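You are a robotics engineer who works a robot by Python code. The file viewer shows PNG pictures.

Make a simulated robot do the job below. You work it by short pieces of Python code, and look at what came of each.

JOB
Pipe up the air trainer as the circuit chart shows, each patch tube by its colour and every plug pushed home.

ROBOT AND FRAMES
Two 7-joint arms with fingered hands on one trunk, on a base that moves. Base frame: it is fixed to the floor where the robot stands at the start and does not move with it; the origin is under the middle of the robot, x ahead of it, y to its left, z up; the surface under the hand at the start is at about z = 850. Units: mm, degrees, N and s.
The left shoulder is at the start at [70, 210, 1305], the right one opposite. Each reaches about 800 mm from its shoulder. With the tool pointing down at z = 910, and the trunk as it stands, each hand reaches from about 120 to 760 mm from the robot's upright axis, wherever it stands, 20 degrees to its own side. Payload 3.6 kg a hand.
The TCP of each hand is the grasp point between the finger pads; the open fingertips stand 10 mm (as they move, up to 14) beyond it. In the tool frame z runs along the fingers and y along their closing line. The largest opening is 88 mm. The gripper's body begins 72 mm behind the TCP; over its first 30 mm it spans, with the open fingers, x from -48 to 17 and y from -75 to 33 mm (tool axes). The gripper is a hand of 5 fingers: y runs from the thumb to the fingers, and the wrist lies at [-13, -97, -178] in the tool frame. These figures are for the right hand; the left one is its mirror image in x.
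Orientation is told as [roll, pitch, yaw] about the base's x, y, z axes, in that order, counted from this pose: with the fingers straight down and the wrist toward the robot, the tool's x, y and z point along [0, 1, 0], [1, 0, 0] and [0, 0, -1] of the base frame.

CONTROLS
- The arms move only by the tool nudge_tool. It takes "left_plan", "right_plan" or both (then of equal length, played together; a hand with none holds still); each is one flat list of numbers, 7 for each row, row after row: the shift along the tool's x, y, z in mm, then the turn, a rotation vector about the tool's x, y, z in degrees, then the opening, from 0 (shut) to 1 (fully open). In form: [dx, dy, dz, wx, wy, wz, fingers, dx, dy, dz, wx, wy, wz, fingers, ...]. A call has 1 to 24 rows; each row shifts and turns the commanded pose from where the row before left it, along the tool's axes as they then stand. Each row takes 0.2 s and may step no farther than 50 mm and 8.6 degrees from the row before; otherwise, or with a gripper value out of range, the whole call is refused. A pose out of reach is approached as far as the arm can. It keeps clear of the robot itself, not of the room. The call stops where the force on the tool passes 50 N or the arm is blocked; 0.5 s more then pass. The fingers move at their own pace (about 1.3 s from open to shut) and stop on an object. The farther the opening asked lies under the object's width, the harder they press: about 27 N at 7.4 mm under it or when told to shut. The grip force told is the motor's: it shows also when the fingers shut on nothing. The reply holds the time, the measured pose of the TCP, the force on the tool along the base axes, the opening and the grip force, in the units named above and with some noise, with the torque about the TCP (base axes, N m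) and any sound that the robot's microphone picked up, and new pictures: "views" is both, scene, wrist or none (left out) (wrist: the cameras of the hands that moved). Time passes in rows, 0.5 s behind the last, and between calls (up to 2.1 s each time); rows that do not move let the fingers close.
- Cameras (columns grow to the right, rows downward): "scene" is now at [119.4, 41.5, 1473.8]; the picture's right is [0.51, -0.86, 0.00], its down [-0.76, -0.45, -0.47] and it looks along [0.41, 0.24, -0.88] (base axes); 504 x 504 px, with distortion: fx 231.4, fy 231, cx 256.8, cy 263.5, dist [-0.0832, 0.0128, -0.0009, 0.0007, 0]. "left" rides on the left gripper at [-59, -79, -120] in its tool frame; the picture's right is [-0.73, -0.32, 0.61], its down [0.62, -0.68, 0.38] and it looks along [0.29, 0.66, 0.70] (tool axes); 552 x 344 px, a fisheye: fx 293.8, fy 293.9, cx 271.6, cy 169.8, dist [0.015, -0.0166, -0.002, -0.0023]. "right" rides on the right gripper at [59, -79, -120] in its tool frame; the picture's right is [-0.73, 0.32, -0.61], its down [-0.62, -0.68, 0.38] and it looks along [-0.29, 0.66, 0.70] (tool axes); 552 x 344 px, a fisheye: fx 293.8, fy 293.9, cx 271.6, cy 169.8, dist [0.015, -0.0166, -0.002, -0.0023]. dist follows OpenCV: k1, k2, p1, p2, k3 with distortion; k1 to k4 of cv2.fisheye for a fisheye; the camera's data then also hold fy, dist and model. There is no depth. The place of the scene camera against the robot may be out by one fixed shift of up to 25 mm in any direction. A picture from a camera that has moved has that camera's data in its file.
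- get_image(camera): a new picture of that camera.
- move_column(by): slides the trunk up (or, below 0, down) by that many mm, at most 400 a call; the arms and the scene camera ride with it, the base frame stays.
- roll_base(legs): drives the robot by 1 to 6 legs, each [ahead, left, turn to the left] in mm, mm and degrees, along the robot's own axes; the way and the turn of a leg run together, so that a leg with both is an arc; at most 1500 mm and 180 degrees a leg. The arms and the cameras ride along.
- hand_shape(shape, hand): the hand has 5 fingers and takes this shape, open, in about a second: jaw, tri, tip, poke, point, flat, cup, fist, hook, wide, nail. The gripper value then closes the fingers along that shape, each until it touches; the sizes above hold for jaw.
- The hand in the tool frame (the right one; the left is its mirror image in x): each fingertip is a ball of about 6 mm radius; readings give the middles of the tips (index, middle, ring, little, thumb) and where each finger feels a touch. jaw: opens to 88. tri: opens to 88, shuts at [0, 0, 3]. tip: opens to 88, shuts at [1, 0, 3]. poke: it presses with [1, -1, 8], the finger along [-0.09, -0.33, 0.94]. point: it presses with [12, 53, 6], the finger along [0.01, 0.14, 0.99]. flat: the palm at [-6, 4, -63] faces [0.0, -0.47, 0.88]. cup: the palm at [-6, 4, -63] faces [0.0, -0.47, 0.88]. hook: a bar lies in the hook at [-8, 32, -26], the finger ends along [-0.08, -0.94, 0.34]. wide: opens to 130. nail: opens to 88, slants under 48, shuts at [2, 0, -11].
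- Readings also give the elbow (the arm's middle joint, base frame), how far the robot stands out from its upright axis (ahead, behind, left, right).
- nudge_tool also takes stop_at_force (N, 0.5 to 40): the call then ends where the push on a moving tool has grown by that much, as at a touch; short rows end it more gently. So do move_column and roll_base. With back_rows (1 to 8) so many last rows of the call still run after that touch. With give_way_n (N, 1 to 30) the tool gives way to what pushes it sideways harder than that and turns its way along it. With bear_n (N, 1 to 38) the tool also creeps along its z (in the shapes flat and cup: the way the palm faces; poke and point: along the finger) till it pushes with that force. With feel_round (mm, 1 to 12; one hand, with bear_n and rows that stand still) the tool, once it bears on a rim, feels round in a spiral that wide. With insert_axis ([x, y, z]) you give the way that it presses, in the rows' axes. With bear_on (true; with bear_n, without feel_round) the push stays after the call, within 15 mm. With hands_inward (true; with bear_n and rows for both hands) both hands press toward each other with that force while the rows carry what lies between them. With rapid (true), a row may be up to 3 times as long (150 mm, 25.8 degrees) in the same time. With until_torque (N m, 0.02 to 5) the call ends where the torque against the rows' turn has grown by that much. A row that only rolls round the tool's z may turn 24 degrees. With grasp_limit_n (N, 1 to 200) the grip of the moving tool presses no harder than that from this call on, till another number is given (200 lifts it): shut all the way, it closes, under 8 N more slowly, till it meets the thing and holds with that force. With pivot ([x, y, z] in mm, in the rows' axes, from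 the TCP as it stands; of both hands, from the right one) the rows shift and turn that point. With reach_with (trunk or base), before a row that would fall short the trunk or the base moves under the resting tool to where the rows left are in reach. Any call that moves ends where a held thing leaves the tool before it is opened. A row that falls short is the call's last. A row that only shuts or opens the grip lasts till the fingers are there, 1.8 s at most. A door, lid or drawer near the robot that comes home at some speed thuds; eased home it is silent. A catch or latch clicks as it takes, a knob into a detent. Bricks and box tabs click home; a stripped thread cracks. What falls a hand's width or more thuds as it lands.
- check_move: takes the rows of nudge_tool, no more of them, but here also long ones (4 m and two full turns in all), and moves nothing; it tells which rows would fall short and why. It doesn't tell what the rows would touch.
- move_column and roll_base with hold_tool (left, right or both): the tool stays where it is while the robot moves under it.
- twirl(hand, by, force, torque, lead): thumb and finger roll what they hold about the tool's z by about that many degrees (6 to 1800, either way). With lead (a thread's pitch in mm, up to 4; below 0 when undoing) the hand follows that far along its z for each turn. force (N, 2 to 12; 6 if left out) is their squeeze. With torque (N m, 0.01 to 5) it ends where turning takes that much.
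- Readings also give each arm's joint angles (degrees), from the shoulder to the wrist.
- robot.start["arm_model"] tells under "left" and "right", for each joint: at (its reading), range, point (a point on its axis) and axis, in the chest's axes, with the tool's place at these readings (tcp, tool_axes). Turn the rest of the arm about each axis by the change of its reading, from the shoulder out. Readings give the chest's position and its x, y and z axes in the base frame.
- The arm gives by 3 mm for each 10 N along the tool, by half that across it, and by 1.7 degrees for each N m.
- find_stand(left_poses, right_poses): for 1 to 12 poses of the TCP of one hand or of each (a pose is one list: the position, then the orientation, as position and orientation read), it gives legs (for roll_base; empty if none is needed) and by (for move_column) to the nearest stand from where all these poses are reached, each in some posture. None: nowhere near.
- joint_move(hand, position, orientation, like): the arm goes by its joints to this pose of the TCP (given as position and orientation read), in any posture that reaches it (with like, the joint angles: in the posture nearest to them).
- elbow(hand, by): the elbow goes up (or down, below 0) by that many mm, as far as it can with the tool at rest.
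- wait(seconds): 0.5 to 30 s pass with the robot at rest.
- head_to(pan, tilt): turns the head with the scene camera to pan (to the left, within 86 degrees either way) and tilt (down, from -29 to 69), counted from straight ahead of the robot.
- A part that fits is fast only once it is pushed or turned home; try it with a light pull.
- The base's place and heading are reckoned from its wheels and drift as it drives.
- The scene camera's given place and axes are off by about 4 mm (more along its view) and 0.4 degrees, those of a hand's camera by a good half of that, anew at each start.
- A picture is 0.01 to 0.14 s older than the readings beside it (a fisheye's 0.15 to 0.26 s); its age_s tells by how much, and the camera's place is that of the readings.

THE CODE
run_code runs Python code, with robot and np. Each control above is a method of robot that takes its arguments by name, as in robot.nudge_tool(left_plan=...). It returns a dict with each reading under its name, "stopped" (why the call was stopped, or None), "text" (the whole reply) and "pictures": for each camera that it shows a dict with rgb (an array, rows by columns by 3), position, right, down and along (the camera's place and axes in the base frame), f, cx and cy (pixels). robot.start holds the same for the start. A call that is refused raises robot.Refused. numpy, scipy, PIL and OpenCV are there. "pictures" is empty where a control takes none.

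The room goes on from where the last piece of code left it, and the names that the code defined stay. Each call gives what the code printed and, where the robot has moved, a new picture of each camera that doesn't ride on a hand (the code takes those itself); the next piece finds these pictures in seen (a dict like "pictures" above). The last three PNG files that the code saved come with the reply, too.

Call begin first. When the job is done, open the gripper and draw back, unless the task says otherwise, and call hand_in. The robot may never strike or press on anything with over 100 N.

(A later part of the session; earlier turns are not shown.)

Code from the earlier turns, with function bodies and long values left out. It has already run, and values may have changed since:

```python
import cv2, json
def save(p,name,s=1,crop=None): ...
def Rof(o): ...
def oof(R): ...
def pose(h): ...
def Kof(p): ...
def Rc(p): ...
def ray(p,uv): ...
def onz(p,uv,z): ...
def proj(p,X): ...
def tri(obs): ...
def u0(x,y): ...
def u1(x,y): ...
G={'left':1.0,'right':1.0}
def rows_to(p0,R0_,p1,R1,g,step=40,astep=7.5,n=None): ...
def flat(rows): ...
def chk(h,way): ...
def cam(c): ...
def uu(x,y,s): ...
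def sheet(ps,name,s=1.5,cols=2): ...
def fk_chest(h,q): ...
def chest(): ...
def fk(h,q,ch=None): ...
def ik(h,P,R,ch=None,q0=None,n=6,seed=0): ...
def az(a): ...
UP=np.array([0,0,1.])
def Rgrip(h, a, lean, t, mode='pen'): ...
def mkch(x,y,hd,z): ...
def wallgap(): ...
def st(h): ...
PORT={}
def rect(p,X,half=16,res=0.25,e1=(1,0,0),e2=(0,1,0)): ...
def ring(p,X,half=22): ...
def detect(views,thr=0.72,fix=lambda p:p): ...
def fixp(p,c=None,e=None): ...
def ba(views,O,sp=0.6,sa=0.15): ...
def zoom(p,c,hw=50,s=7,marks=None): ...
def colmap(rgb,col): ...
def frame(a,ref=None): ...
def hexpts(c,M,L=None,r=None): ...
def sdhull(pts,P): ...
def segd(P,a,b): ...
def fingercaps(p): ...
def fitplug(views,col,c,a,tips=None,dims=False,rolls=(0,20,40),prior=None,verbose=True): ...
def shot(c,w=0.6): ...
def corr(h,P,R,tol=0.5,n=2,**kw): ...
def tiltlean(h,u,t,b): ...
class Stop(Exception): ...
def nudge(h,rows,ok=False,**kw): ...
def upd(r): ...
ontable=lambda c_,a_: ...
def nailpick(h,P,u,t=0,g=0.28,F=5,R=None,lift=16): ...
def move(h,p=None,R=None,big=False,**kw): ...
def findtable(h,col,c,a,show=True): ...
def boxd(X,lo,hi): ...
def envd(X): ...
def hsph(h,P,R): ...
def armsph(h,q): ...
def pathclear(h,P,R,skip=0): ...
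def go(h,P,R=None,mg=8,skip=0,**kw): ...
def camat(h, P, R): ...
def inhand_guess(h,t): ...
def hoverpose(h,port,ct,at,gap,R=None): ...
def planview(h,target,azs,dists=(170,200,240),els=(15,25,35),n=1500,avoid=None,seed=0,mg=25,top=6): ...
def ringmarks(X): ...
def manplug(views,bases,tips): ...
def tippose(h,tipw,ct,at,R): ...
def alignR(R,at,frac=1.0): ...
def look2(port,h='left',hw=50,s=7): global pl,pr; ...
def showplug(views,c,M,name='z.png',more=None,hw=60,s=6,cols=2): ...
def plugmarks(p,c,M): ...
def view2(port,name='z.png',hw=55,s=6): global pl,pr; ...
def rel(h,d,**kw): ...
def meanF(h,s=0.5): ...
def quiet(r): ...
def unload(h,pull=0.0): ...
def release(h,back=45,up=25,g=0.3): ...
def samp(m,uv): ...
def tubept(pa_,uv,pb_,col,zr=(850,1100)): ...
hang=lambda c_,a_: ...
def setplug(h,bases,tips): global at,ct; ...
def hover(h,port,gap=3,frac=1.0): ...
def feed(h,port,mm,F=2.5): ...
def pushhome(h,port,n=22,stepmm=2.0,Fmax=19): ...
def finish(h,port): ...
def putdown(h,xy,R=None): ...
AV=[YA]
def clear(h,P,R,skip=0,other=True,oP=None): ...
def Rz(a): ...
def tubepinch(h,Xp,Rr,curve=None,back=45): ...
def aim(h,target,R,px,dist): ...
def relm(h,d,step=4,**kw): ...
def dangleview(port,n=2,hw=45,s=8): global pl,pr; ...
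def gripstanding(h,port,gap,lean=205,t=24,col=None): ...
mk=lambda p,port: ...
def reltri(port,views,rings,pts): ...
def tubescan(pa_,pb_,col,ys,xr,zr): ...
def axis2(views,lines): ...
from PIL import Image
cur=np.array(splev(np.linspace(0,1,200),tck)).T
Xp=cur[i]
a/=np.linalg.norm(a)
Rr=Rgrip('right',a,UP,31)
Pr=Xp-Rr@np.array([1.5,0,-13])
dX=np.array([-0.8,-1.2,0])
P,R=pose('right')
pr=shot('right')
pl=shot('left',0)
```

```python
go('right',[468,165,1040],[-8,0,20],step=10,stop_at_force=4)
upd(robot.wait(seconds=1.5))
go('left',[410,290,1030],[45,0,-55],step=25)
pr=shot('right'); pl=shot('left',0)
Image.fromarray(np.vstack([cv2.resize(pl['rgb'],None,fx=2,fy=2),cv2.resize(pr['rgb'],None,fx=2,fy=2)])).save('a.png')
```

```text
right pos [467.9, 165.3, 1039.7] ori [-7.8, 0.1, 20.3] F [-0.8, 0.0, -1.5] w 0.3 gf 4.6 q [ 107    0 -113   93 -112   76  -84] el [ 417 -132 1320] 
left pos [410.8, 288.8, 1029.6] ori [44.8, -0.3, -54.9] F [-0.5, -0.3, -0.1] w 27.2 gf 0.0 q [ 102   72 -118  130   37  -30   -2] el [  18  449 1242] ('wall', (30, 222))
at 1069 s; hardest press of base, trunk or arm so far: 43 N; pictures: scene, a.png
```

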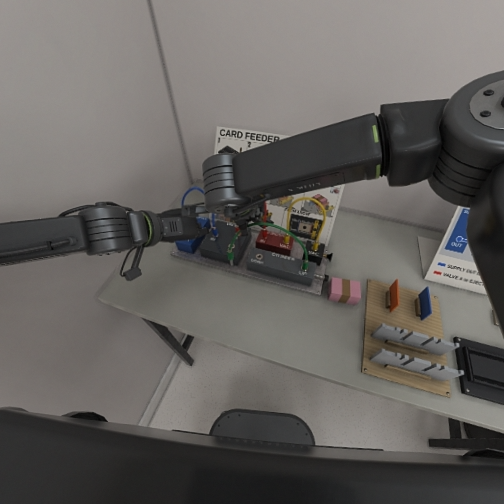

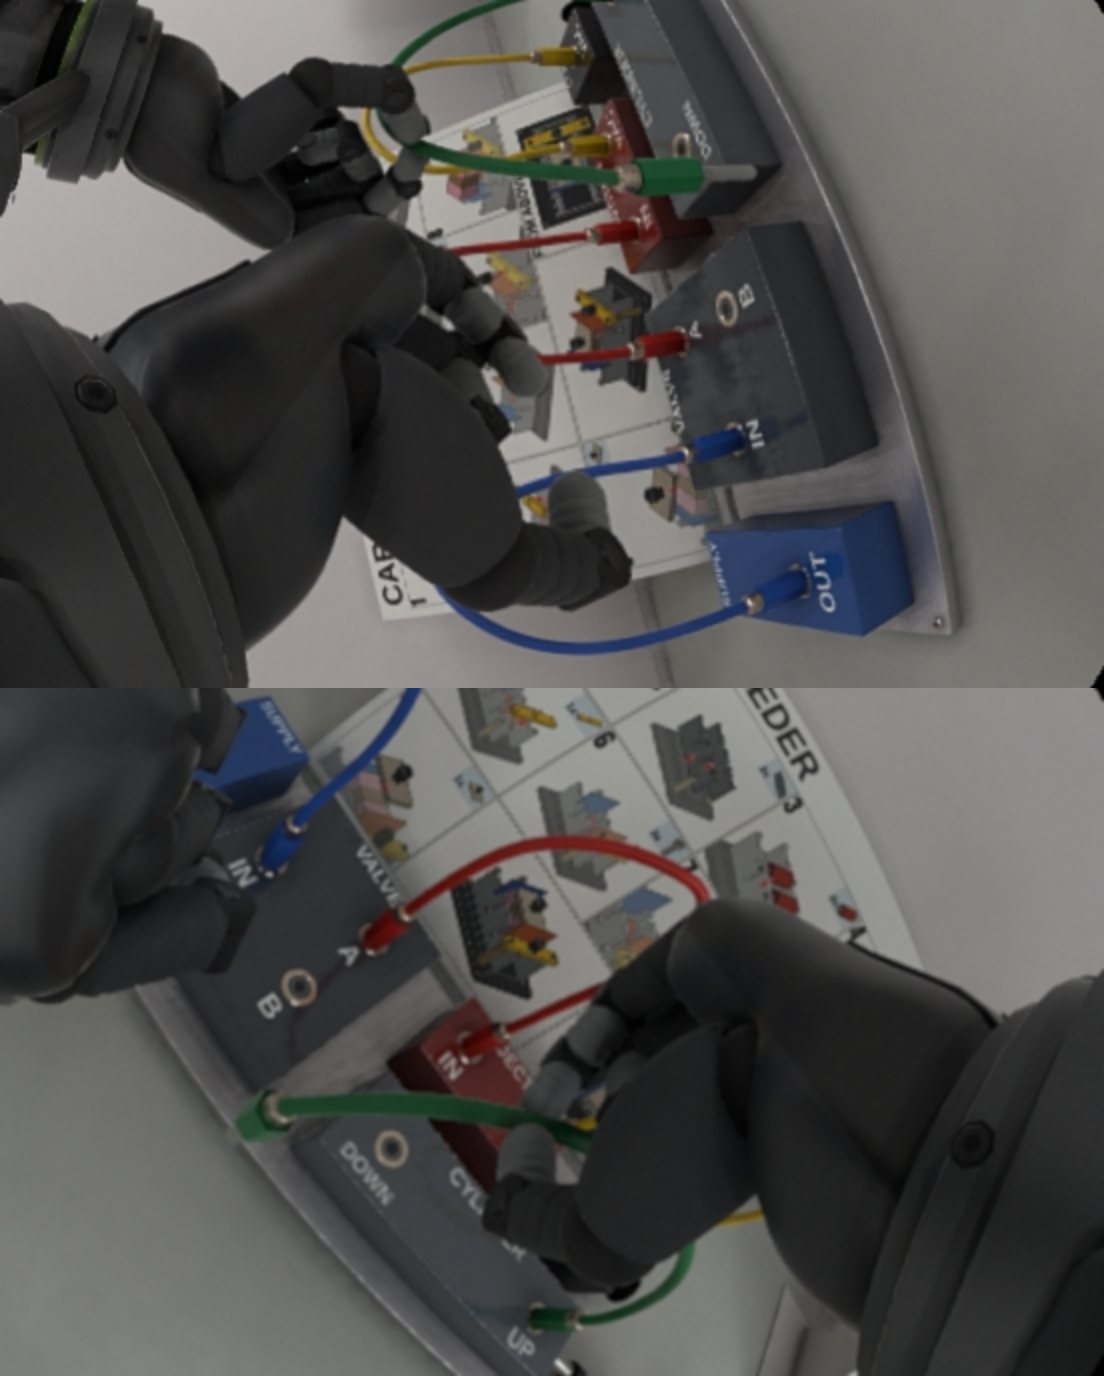

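```python
o=reltri(PORT['B'],[pl,pr],[(363,154),(149.5,149.5)],[((314,88.5),(136.5,210)),((378.5,86.5),(114,223.5))])
d=o[1]-o[0]; print(d,np.linalg.norm(d)); P,R=pose('right'); print(P+R@np.array([2,-3.6,-11])-PORT['B'])
```

```text
rel [-74.57 -41.96  77.35] [0.5, 0.5]
rel [-73.17 -42.08  16.68] [0.1, 0.1]
[  1.4   -0.12 -60.66] 60.68091703886284
[-50.09 -79.14 148.49]
at 1069 s; hardest press of base, trunk or arm so far: 43 N; pictures: none, as the robot has not moved
```

```python
Rn=Rof([4,0,5]); Pn=np.array([508,188,1042.])-Rn@np.array([2,-3.6,-11])
go('right',Pn,Rn,step=6,astep=3,stop_at_force=3); corr('right',Pn,Rn,n=1); print(meanF('right'))
go('left',[420,290,1000],[52,0,-55],step=25)
upd(robot.wait(seconds=1))
pr=shot('right'); pl=shot('left',0)
Image.fromarray(np.vstack([cv2.resize(pl['rgb'],None,fx=2,fy=2),cv2.resize(pr['rgb'],None,fx=2,fy=2)])).save('a.png')
dangleview(PORT['B'],1)
```

```text
right pos [513.4, 185.6, 1031.6] ori [3.9, 0.2, 5.0] F [0.0, -0.3, 0.1] w 0.3 gf 4.3 q [ 105    0 -114   83 -110   71  -74] el [ 420 -125 1305] 
[ 0.13  0.31 -0.18]
left pos [419.3, 290.9, 1000.9] ori [51.8, -0.1, -55.4] F [-0.4, 0.2, 0.3] w 27.2 gf 0.0 q [  88   71 -112  128   12  -30   10] el [  26  446 1222] ('wall', (33, 229))
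at 1078 s; hardest press of base, trunk or arm so far: 43 N; pictures: scene, a.png, z.png
```

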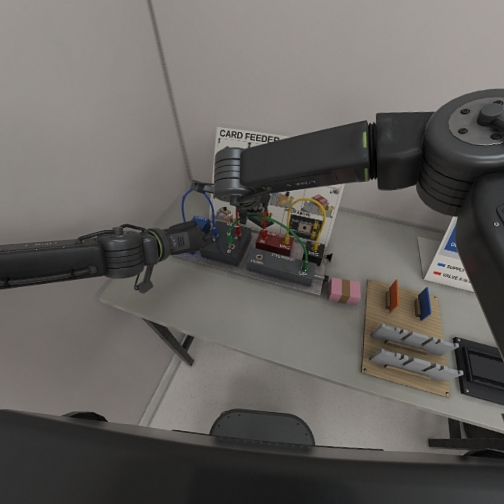

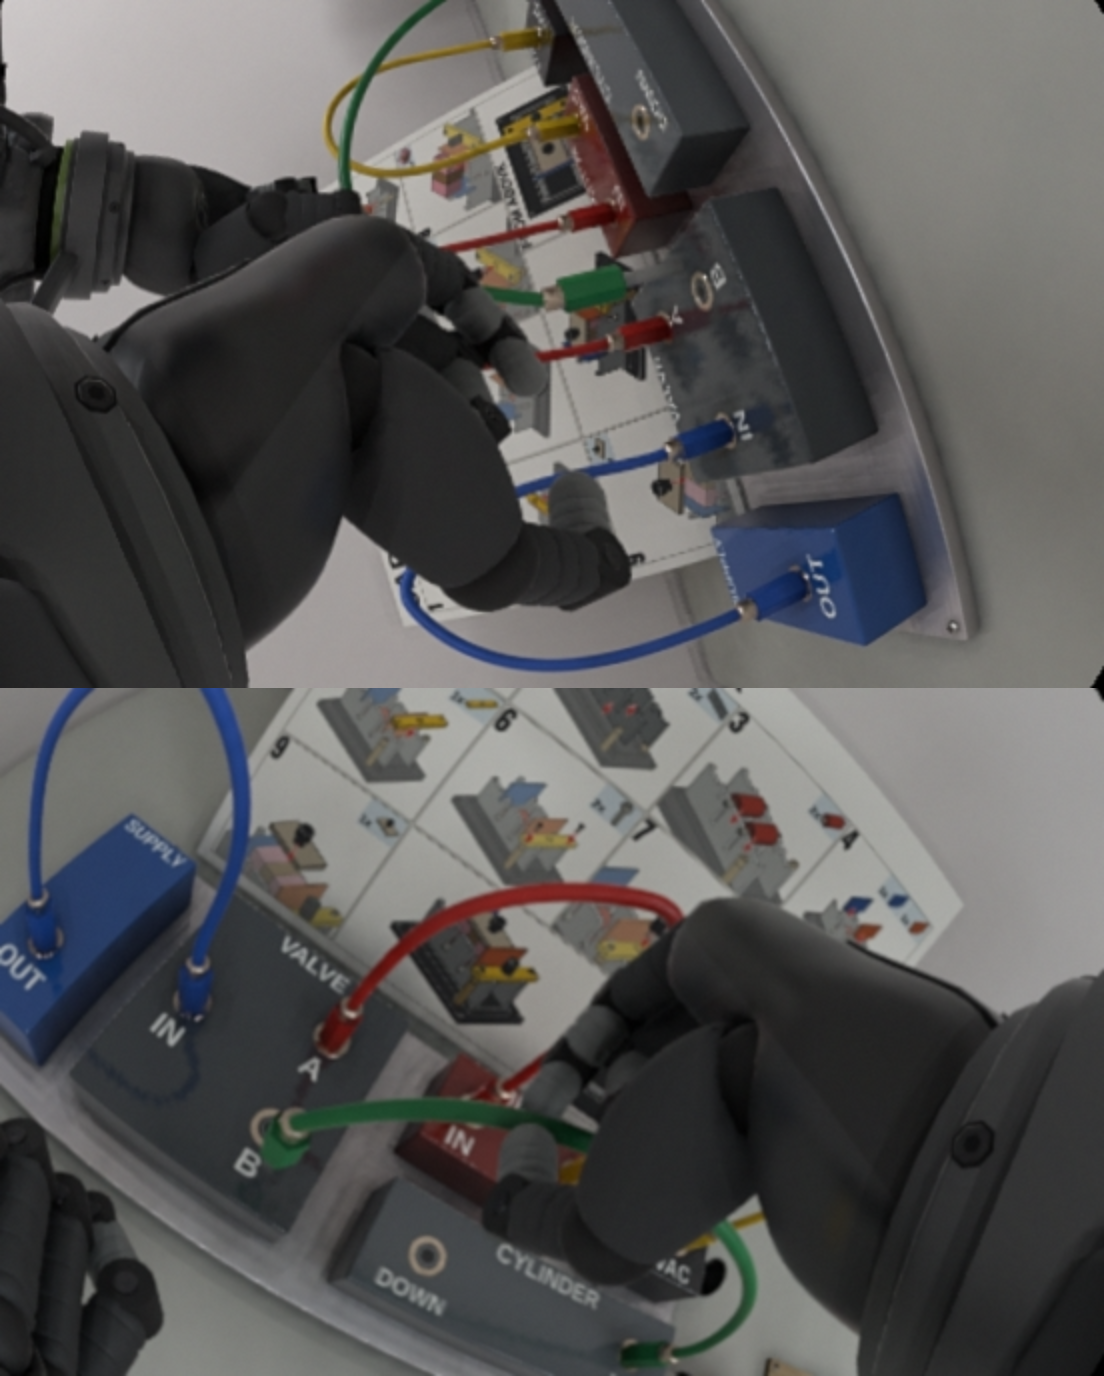

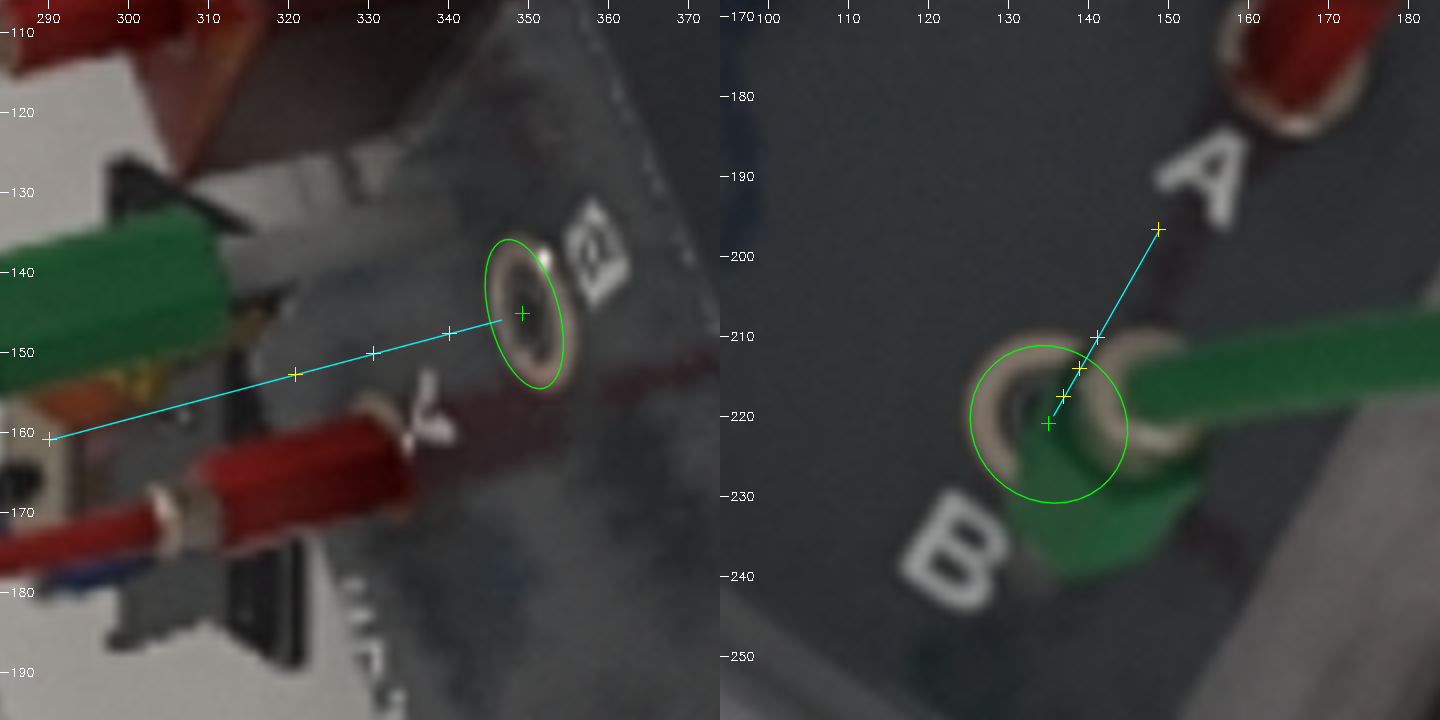

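```python
o=reltri(PORT['B'],[pl,pr],[(350.3,144.8),(134.6,219.5)],[((276.5,148.5),(146.9,218)),((312.5,139.7),(139.3,230.5)),((340.9,132.9),(132.5,239))])
d=o[2]-o[0]; print(d,np.linalg.norm(d))
```

```text
rel [-19.05  -9.85  74.06] [0.0, 0.0]
rel [-18.41 -10.04  41.89] [0.3, 0.3]
rel [-19.33  -9.53  15.08] [0.2, 0.2]
[ -0.28   0.32 -58.98] 58.976886079099984
at 1078 s; hardest press of base, trunk or arm so far: 43 N; pictures: none, as the robot has not moved
```

```python
P,R=pose('right')
for ori in ([4,0,5],[4,-8,5],[4,-8,-3],[4,0,-5]):
    Rn=Rof(ori); Pn=P+R@np.array([2,-3.6,-11])+[14,6,-7]-Rn@np.array([2,-3.6,-11]); print(ori,{k:round(v) for k,v in clear('right',Pn,Rn).items() if v<60},ik('right',Pn,Rn,q0=[105,0,-114,83,-110,71,-74])[2])
Rn=Rof([4,-4,0]); Pn=P+R@np.array([2,-3.6,-11])+[12,6,-7]-Rn@np.array([2,-3.6,-11])
go('right',Pn,Rn,step=3,astep=1.5,stop_at_force=3,mg=3); corr('right',Pn,Rn,n=1); print(meanF('right'))
upd(robot.wait(seconds=1)); dangleview(PORT['B'],1,hw=60,s=6)
```

```text
[4, 0, 5] {'other': 58, 'tubes': 18} 17.565145426158452
[4, -8, 5] {'other': 40, 'tubes': 25} 16.327495784323403
[4, -8, -3] {'other': 42, 'tubes': 27} 12.446637939865937
[4, 0, -5] {'tubes': 22} 13.636912265722458
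right pos [524.8, 192.7, 1025.0] ori [4.0, -3.8, 0.1] F [0.1, 0.2, 0.4] w 0.3 gf 4.8 q [  99   -2 -109   79 -119   79  -71] el [ 418 -116 1275] 
[ 0.03 -0.23 -0.19]
at 1084 s; hardest press of base, trunk or arm so far: 43 N; pictures: scene, z.png
```

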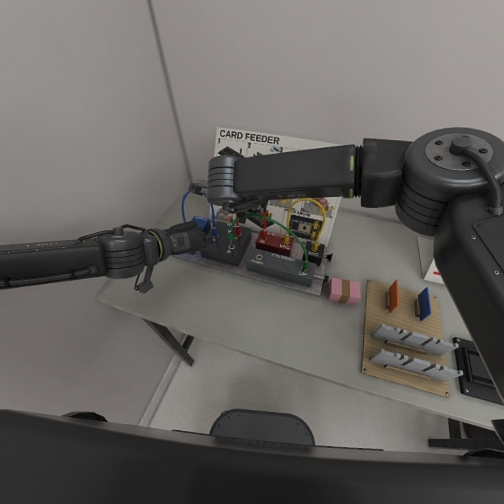

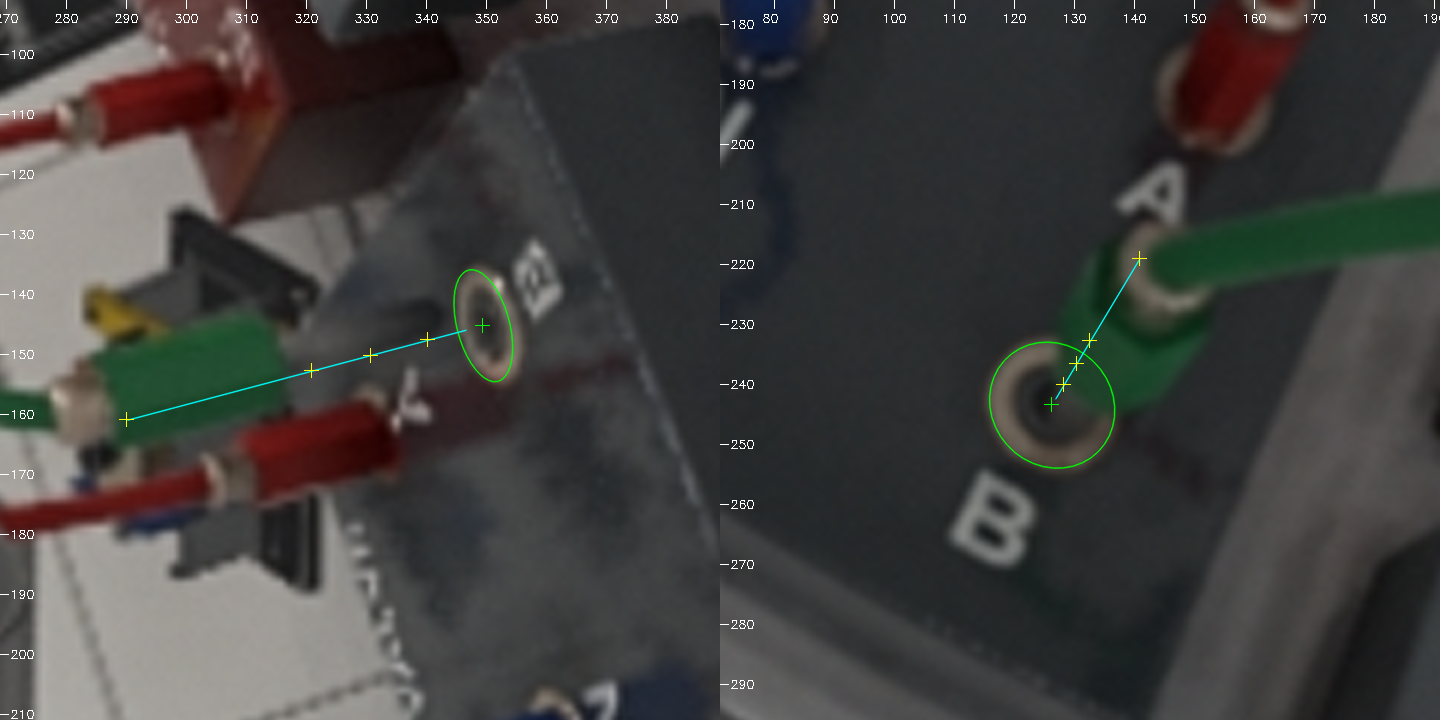

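```python
o=reltri(PORT['B'],[pl,pr],[(350.4,145),(126,243)],[((282,158),(145.2,221.3)),((315.7,149.7),(135.7,235.7))])
d=o[1]-o[0]; d/=np.linalg.norm(d); t=o[0]+59.5*d; print(d,t)
c=np.r_[-(t[:2]+o[1][:2])/2,-(t[2]-4)]; print(c)
relm('right',c,step=2,stop_at_force=3); upd(robot.wait(seconds=1)); dangleview(PORT['B'],2,hw=45,s=8)
```

```text
rel [-3.08 -3.69 68.04] [0.2, 0.2]
rel [-2.86 -3.49 36.08] [0.0, 0.0]
[ 0.01  0.01 -1.  ] [-2.67 -3.32  8.55]
[ 2.76  3.4  -4.55]
at 1088 s; hardest press of base, trunk or arm so far: 43 N; pictures: scene, z.png
```

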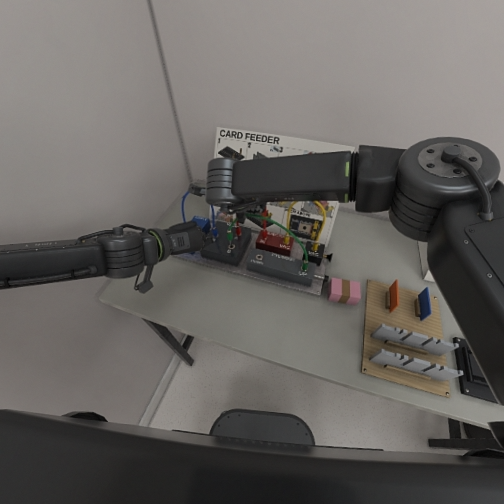

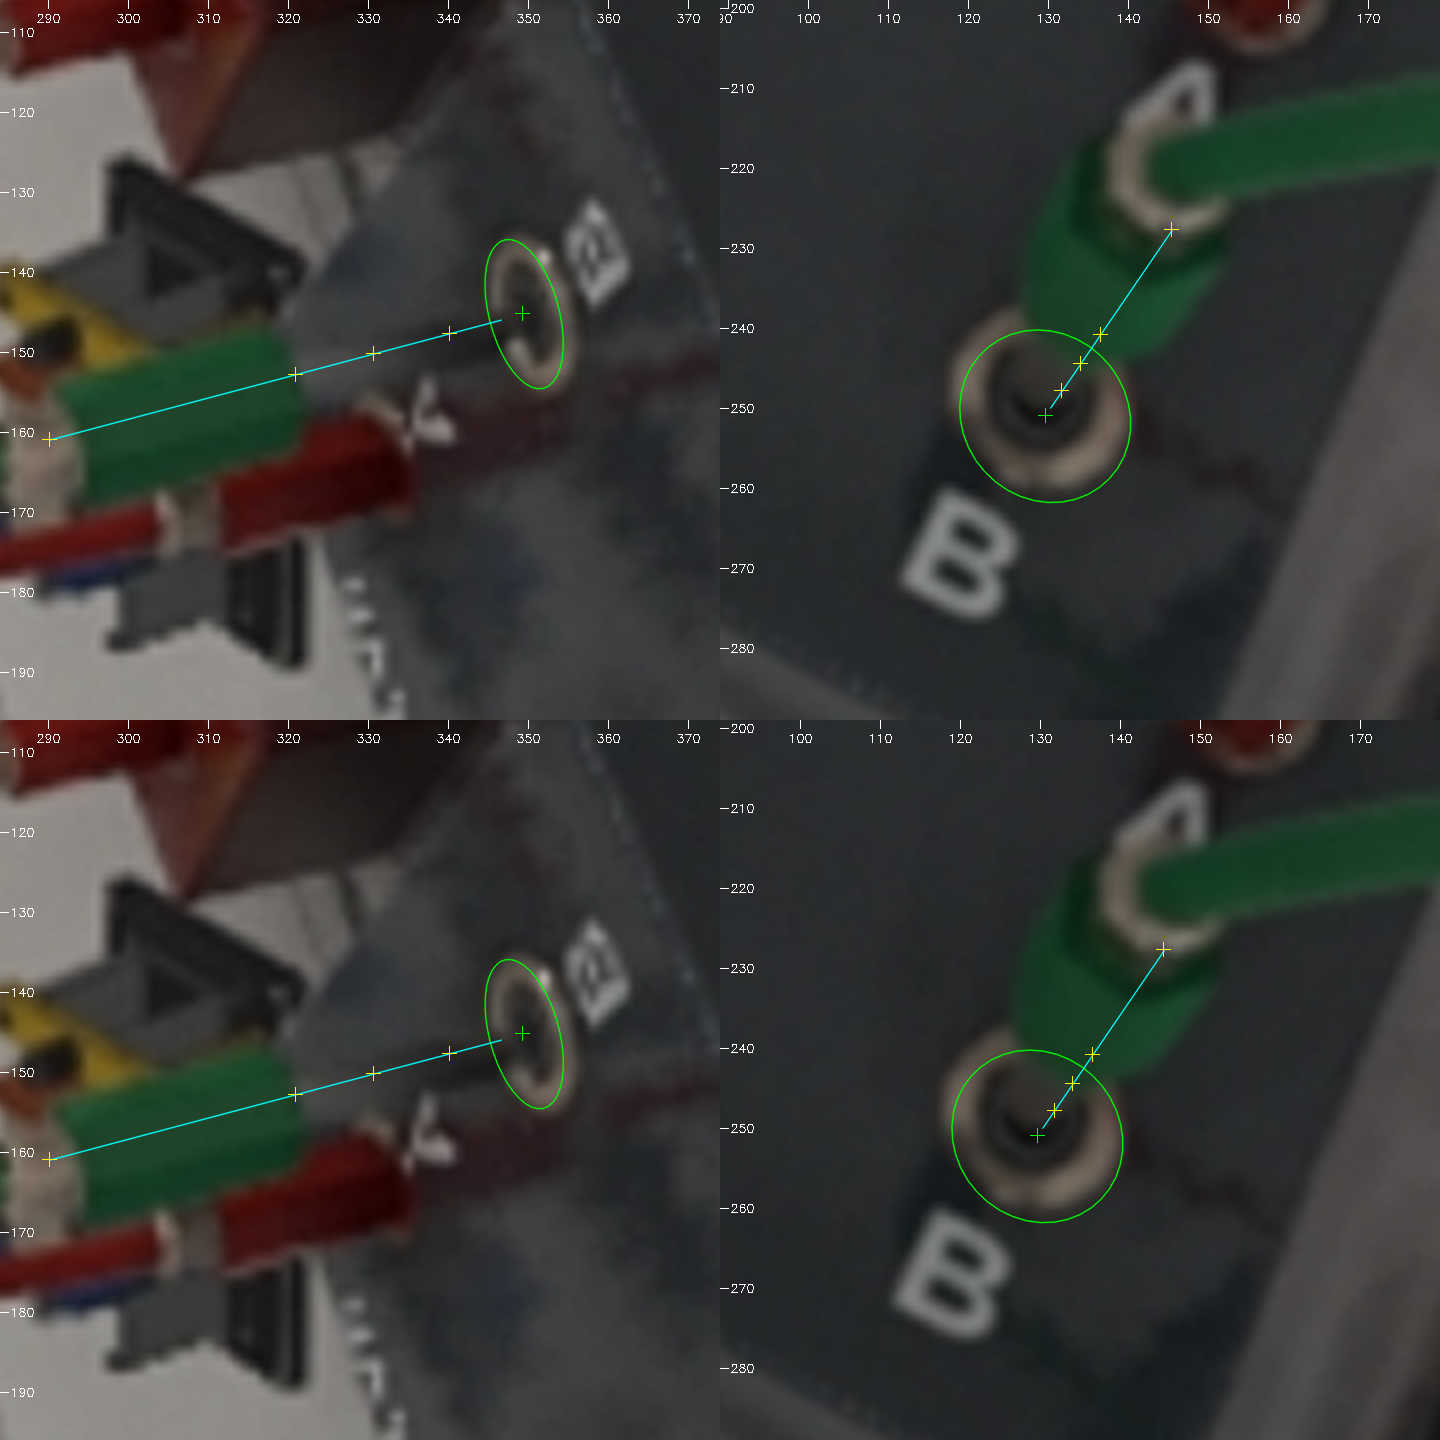

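```python
rel('right',[-0.2,-0.6,0]); relm('right',[0,0,-17],step=1.5,stop_at_force=3); upd(robot.wait(seconds=.7)); dangleview(PORT['B'],1,hw=45,s=8); st('right')
```

```text
right pos [524.5, 197.2, 1003.7] ori [4.1, -4.1, -0.3] F [0.0, -0.2, -0.1] w 0.3 gf 4.7 q [  94   -2 -106   77 -124   81  -72] el [ 422 -116 1242]
at 1092 s; hardest press of base, trunk or arm so far: 43 N; pictures: scene, z.png
```

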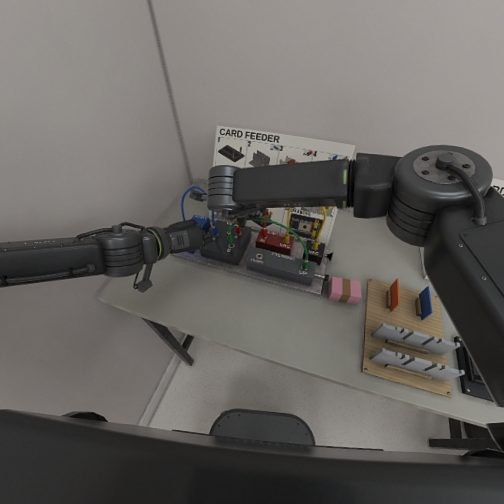

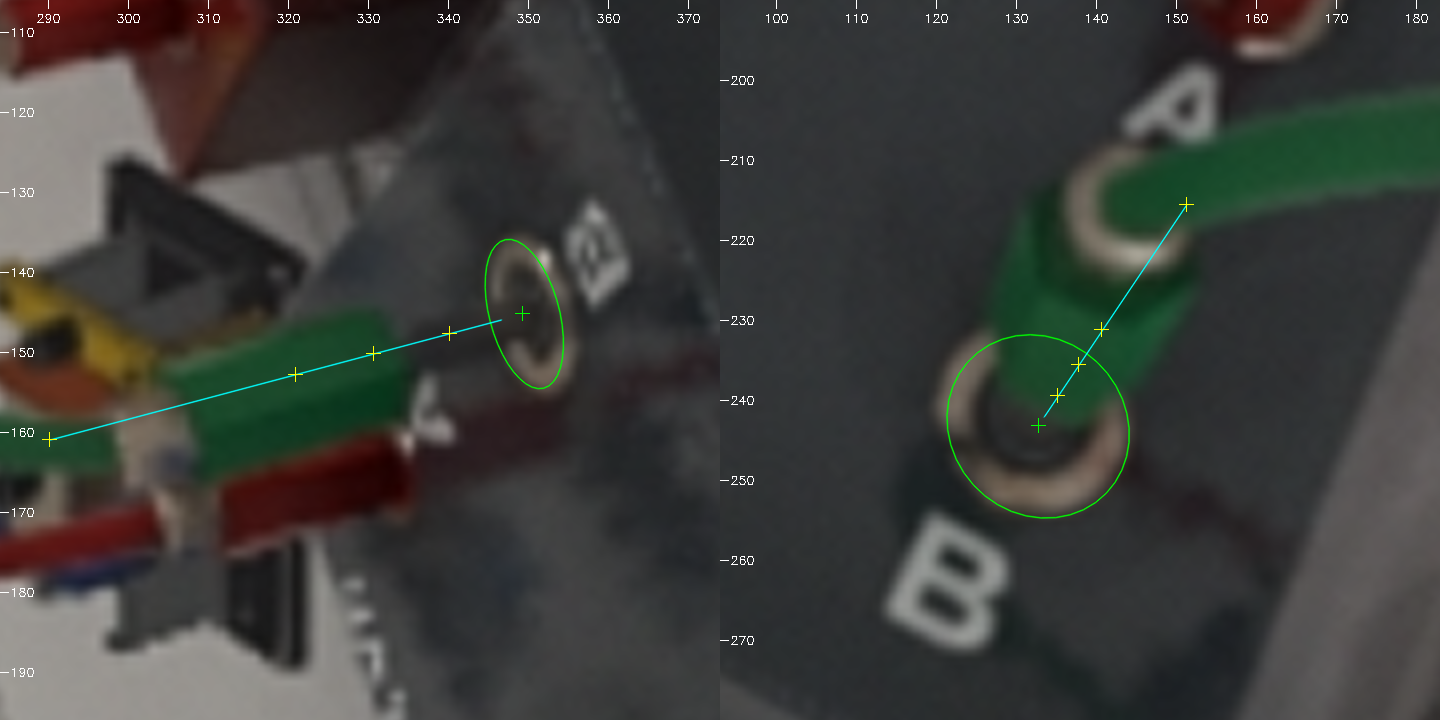

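```python
for lean in (185,195,205,215):
  for t in (24,18):
    R=Rgrip('left',-UP,az(lean),t); P=PORT['B']+UP*(18+17)-R@np.array([-2,-2.0,-10.5])
    print(lean,t,oof(R),{k:round(v) for k,v in clear('left',P,R,1).items() if v<50},{k:round(v) for k,v in clear('left',P-UP*19,R,1).items() if v<50},ik('left',P,R,q0=[88,71,-112,128,12,-30,10])[2].round())
```

```text
185 24 [ 66.   0. -85.] {'trainer': 26, 'other': 27, 'tubes': 36} {'table': 33, 'trainer': 7, 'other': 43, 'tubes': 36} 51.0
185 18 [ 72.   0. -85.] {'table': 39, 'trainer': 25, 'other': 31, 'tubes': 36} {'table': 20, 'trainer': 6, 'other': 45, 'tubes': 36} 51.0
195 24 [ 66.   0. -75.] {'trainer': 26, 'other': 23, 'tubes': 36} {'table': 33, 'trainer': 7, 'other': 41, 'tubes': 36} 45.0
195 18 [ 72.   0. -75.] {'table': 39, 'trainer': 25, 'other': 28, 'tubes': 36} {'table': 20, 'trainer': 6, 'other': 43, 'tubes': 36} 45.0
205 24 [ 66.   0. -65.] {'trainer': 26, 'other': 20, 'tubes': 35} {'table': 33, 'trainer': 7, 'other': 35, 'tubes': 35} 41.0
205 18 [ 72.   0. -65.] {'table': 39, 'trainer': 25, 'other': 25, 'tubes': 35} {'table': 20, 'trainer': 6, 'other': 41, 'tubes': 36} 41.0
215 24 [ 66.   0. -55.] {'trainer': 26, 'other': 15, 'tubes': 35} {'table': 33, 'trainer': 7, 'other': 29, 'tubes': 35} 38.0
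215 18 [ 72.   0. -55.] {'table': 39, 'trainer': 25, 'other': 22, 'tubes': 35} {'table': 20, 'trainer': 6, 'other': 36, 'tubes': 35} 39.0
at 1092 s; hardest press of base, trunk or arm so far: 43 N; pictures: none, as the robot has not moved
```

```python
R=Rgrip('left',-UP,az(205),24)
go('left',[435,235,965],R,step=20)
gripstanding('left',PORT['B']+[0,0.7,0],17.5,lean=205); st('left')
```

```text
left pos [436.4, 235.0, 961.3] ori [66.1, 0.1, -64.6] F [0.0, -0.1, 0.2] w 27.2 gf 0.1 q [  68   63 -104  125  -26  -33   24] el [  54  438 1164] ('wall', (45, 268))
{'table': 34, 'trainer': 9, 'card': 130, 'wall': 258, 'back': 270, 'pink': 242, 'board': 323, 'chart': 524, 'other': 34, 'tubes': 35}
left pos [488.9, 231.7, 935.0] ori [66.1, -0.3, -65.1] F [-0.7, -1.0, -0.6] w 28.8 gf 0.0 q [  67   54 -103  112  -29  -29   29] el [  98  422 1147] ('wall', (66, 275))
left pos [523.6, 251.5, 932.0] ori [66.0, 0.1, -65.3] F [0.3, -0.2, 1.6] w 28.8 gf 0.1 q [  68   50 -101  103  -28  -23   30] el [ 117  413 1144] ('wall', (77, 262))
F [ 0.37 -0.43 -0.17] 7.8 [[-2.9, 4.9, -10.7], None, None, None, [-2.5, -8.2, -11.9]]
F [ 0.33 -0.31 -0.07] 6.7 20.1 [[-3.0, 4.5, -9.2], None, None, None, [-2.5, -8.5, -10.4]]
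left pos [523.7, 251.5, 931.9] ori [66.0, 0.0, -65.3] F [0.8, 0.2, -0.7] w 6.7 gf 19.7 q [  67   50 -101  103  -28  -23   30] el [ 117  413 1144] ('wall', (77, 262))
at 1106 s; hardest press of base, trunk or arm so far: 43 N; pictures: scene, n.png
```

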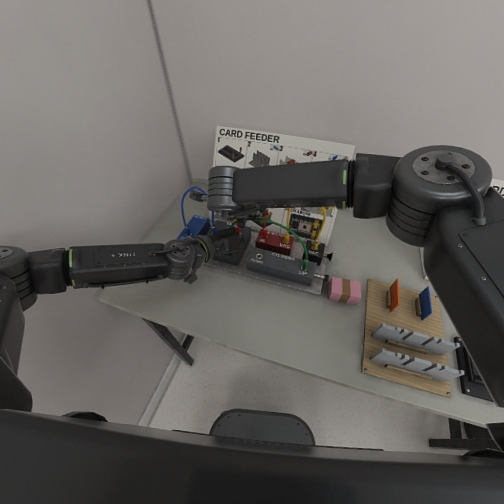

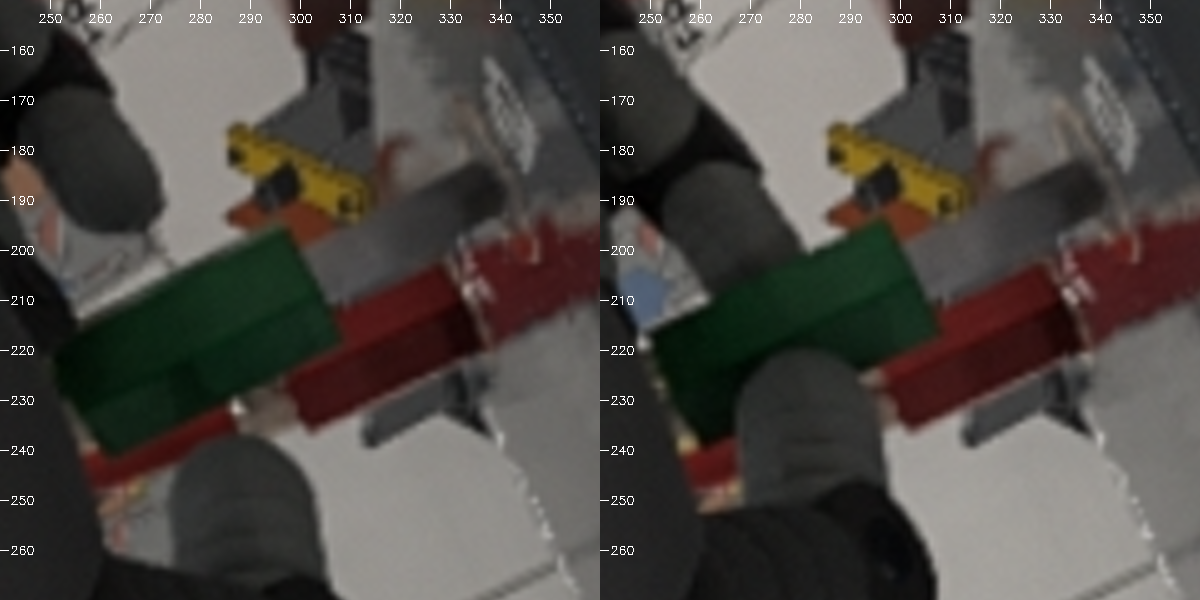

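```python
relm('right',[0,0,-11],3,stop_at_force=3)
sn=pushhome('left',PORT['B']); print(sn)
view2(PORT['B'],hw=55,s=6); st('left'); st('right')
```

```text
>> heard: snap
[(932.1, np.float64(1.8)), (930.8, np.float64(4.6)), (927.1, np.float64(3.4)), (925.6, np.float64(3.5)), (925.1, np.float64(3.9)), (922.9, np.float64(6.4)), (922.2, np.float64(9.2)), (921.7, np.float64(11.6)), (920.9, np.float64(15.0)), (918.0, np.float64(12.4)), (916.7, np.float64(13.8)), (914.9, np.float64(15.2)), (913.4, np.float64(17.1)), (910.3, np.float64(18.1)), (908.7, np.float64(18.6)), (907.7, np.float64(20.3)), 'SNAP'] F [-0.25 -0.28 20.26] w 7.2 [[-3.7, 5.2, -8.6], None, None, None, [0.9, -6.8, -11.6]]
True
left pos [523.8, 248.1, 907.6] ori [66.2, -0.3, -65.2] F [0.0, -1.0, 19.6] w 7.2 gf 19.5 q [ 63  49 -97 100 -32 -22  31] el [ 116  410 1118] ('wall', (81, 263))
right pos [522.8, 197.0, 992.2] ori [3.9, -4.0, -0.3] F [0.4, 3.1, -4.3] w 0.3 gf 5.1 q [  94   -2 -106   77 -125   80  -72] el [ 423 -114 1232]
at 1127 s; hardest press of base, trunk or arm so far: 43 N; pictures: scene, z.png
```

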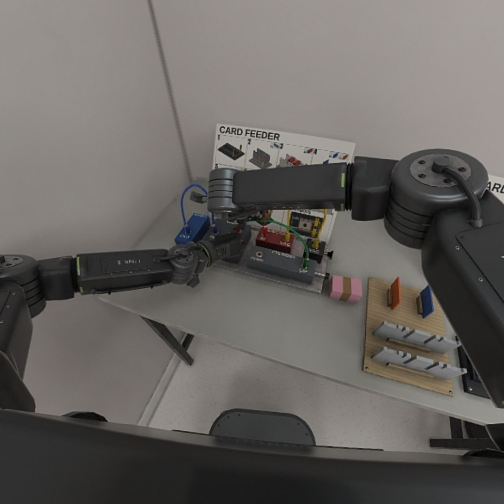

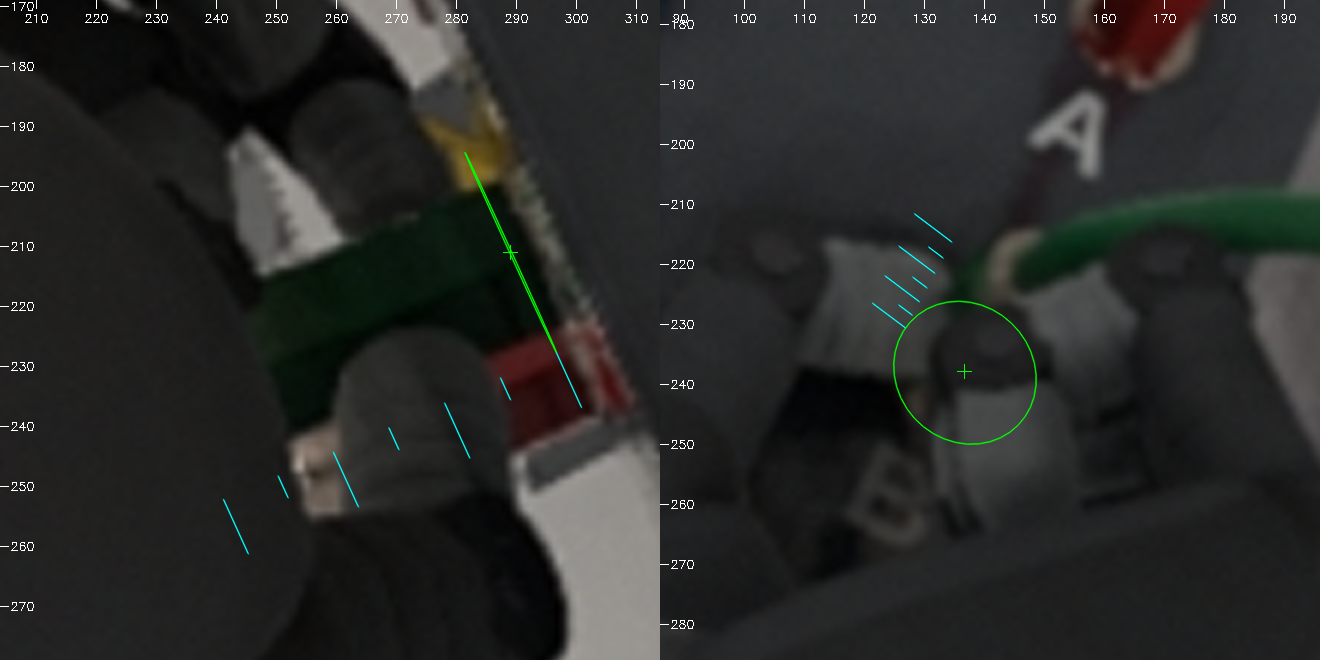

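```python
G['right']=0.4; nudge('right',[[0]*6+[.4]]*4); print('R',meanF('right'),'L',meanF('left'))
p=shot('left'); i0=zoom(p,(285,212),40,8)[0]
P,R=pose('right'); move('right',P-R[:,2]*50,R,step=8,stop_at_force=3)
finish('left',PORT['B'])
p=shot('left'); p2=shot('right',0)
sheet([i0,zoom(p,proj(p,PORT['B']+UP*15),40,8)[0],zoom(p2,proj(p2,PORT['B']+UP*15),40,8)[0]],'z.png',1); st('left'); st('right')
```

```text
R [-0.53  0.11  0.13] L [-0.15  1.25 17.3 ]
right pos [522.0, 193.1, 1042.3] ori [4.2, -4.2, -0.3] F [-0.6, 0.9, 0.5] w 35.8 gf 0.0 q [ 101   -1 -107   80 -118   81  -72] el [ 419 -122 1276] 
unloaded [524.2, 249.1, 912.1] [-0.69  0.32 -3.8 ]
left pos [482.7, 230.4, 938.3] ori [65.9, 0.0, -65.2] F [-0.3, 0.1, 0.1] w 26.8 gf 0.0 q [  66   55 -101  114  -25  -29   25] el [  93  423 1141] ('wall', (64, 277))
left pos [482.8, 230.7, 938.3] ori [65.9, -0.1, -65.2] F [0.1, 0.4, 0.3] w 26.8 gf 0.2 q [  66   55 -101  114  -25  -29   25] el [  93  423 1141] ('wall', (64, 277))
right pos [522.3, 194.3, 1042.0] ori [4.1, -4.1, -0.3] F [-0.5, -0.8, -1.3] w 35.8 gf 0.1 q [ 101   -1 -107   80 -118   81  -72] el [ 421 -119 1280]
at 1145 s; hardest press of base, trunk or arm so far: 43 N; pictures: scene, z.png
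```

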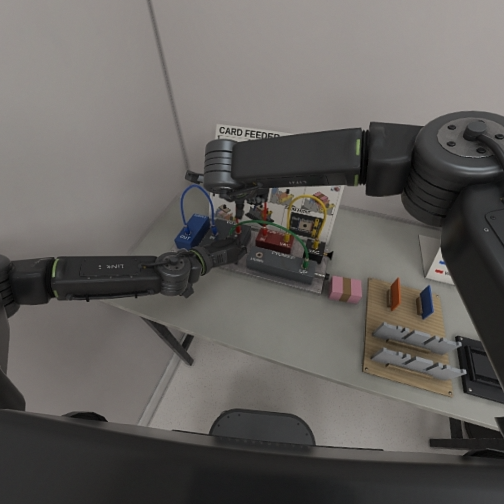

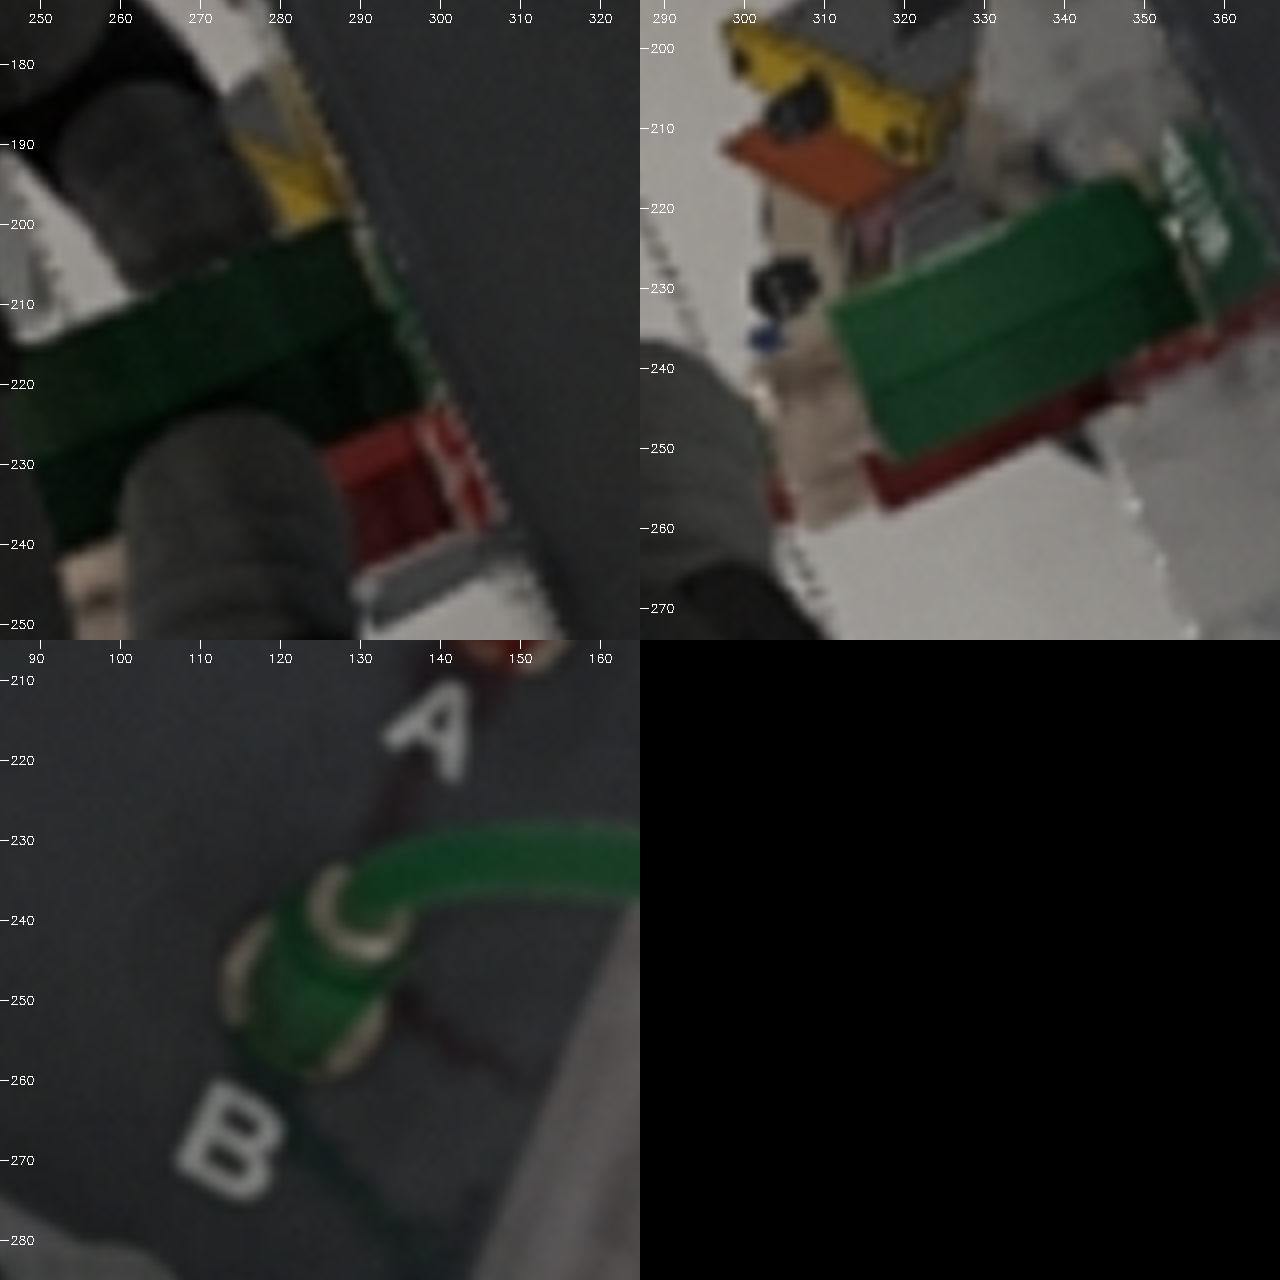

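```python
go('right',[480,170,1110],[0,0,10],step=25)
go('right',[450,-100,1130],[-5,0,30],step=35)
s_=np.linspace(0,np.pi,17); AV.append(np.c_[520-7*np.cos(s_)*-1,137-110*np.cos(s_),935+85*np.sin(s_)])
ims=[]
def portshots(names):
    p=shot('left')
    for n in names:
        X=PORT[n]; dist=np.linalg.norm(X-p['position']); hw=int(round(294*26/dist))
        im=zoom(p,proj(p,X+UP*13),hw,max(2,int(360/(2*hw))),[])[0]; im=cv2.resize(im,(360,360))
        cv2.putText(im,n,(200,350),cv2.FONT_HERSHEY_SIMPLEX,1,(255,255,0),2); ims.append(im)
    return p
go('left',[440,215,950],step=20)
go('left',[440,290,950],[64,0,-65],step=20); p1=portshots(['OUT','IN','A','B'])
go('left',[440,110,950],[64,0,-75],step=25); p2=portshots(['EIN','EVAC'])
go('left',[440,-10,960],[62,0,-80],step=25); p3=portshots(['UP','CUP'])
Image.fromarray(np.vstack([np.hstack(ims[:4]),np.hstack(ims[4:])])).save('z.png')
Image.fromarray(np.vstack([cv2.resize(p['rgb'],None,fx=1.5,fy=1.5) for p in(p1,p2,p3)])).save('a.png')
```

```text
right pos [479.9, 169.0, 1111.1] ori [0.0, 0.0, 10.1] F [-0.6, 0.3, 0.3] w 35.8 gf 0.0 q [ 119    2 -112   91  -99   74  -79] el [ 401 -143 1372] 
right pos [451.5, -101.9, 1128.7] ori [-5.0, -0.2, 30.0] F [-0.5, -0.4, 0.3] w 35.8 gf 0.1 q [ 140   56 -125  142 -106   67 -105] el [ 356 -437 1368] 
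left pos [438.6, 216.4, 950.9] ori [65.9, 0.0, -65.2] F [-0.3, -0.2, -0.3] w 26.8 gf 0.1 q [  64   60 -102  124  -27  -34   23] el [  66  429 1150] ('wall', (55, 288))
left pos [439.2, 288.3, 946.9] ori [63.9, -0.1, -64.8] F [1.2, -0.1, 0.1] w 26.8 gf 0.1 q [ 62  68 -97 117 -30 -19  28] el [  26  440 1162] ('wall', (39, 214))
left pos [441.0, 109.1, 950.7] ori [64.0, -0.3, -74.6] F [-0.1, 0.3, 0.8] w 26.8 gf 0.1 q [  67   47 -106  126  -21  -39   17] el [ 131  402 1134] ('wall', (90, 364))
left pos [438.6, -10.2, 961.3] ori [62.0, -0.2, -80.3] F [-0.3, -0.8, -0.3] w 26.8 gf 0.1 q [  68   28 -106  125  -11  -51   12] el [ 207  340 1122] ('wall', (161, 465))
at 1158 s; hardest press of base, trunk or arm so far: 43 N; pictures: scene, z.png, a.png
```

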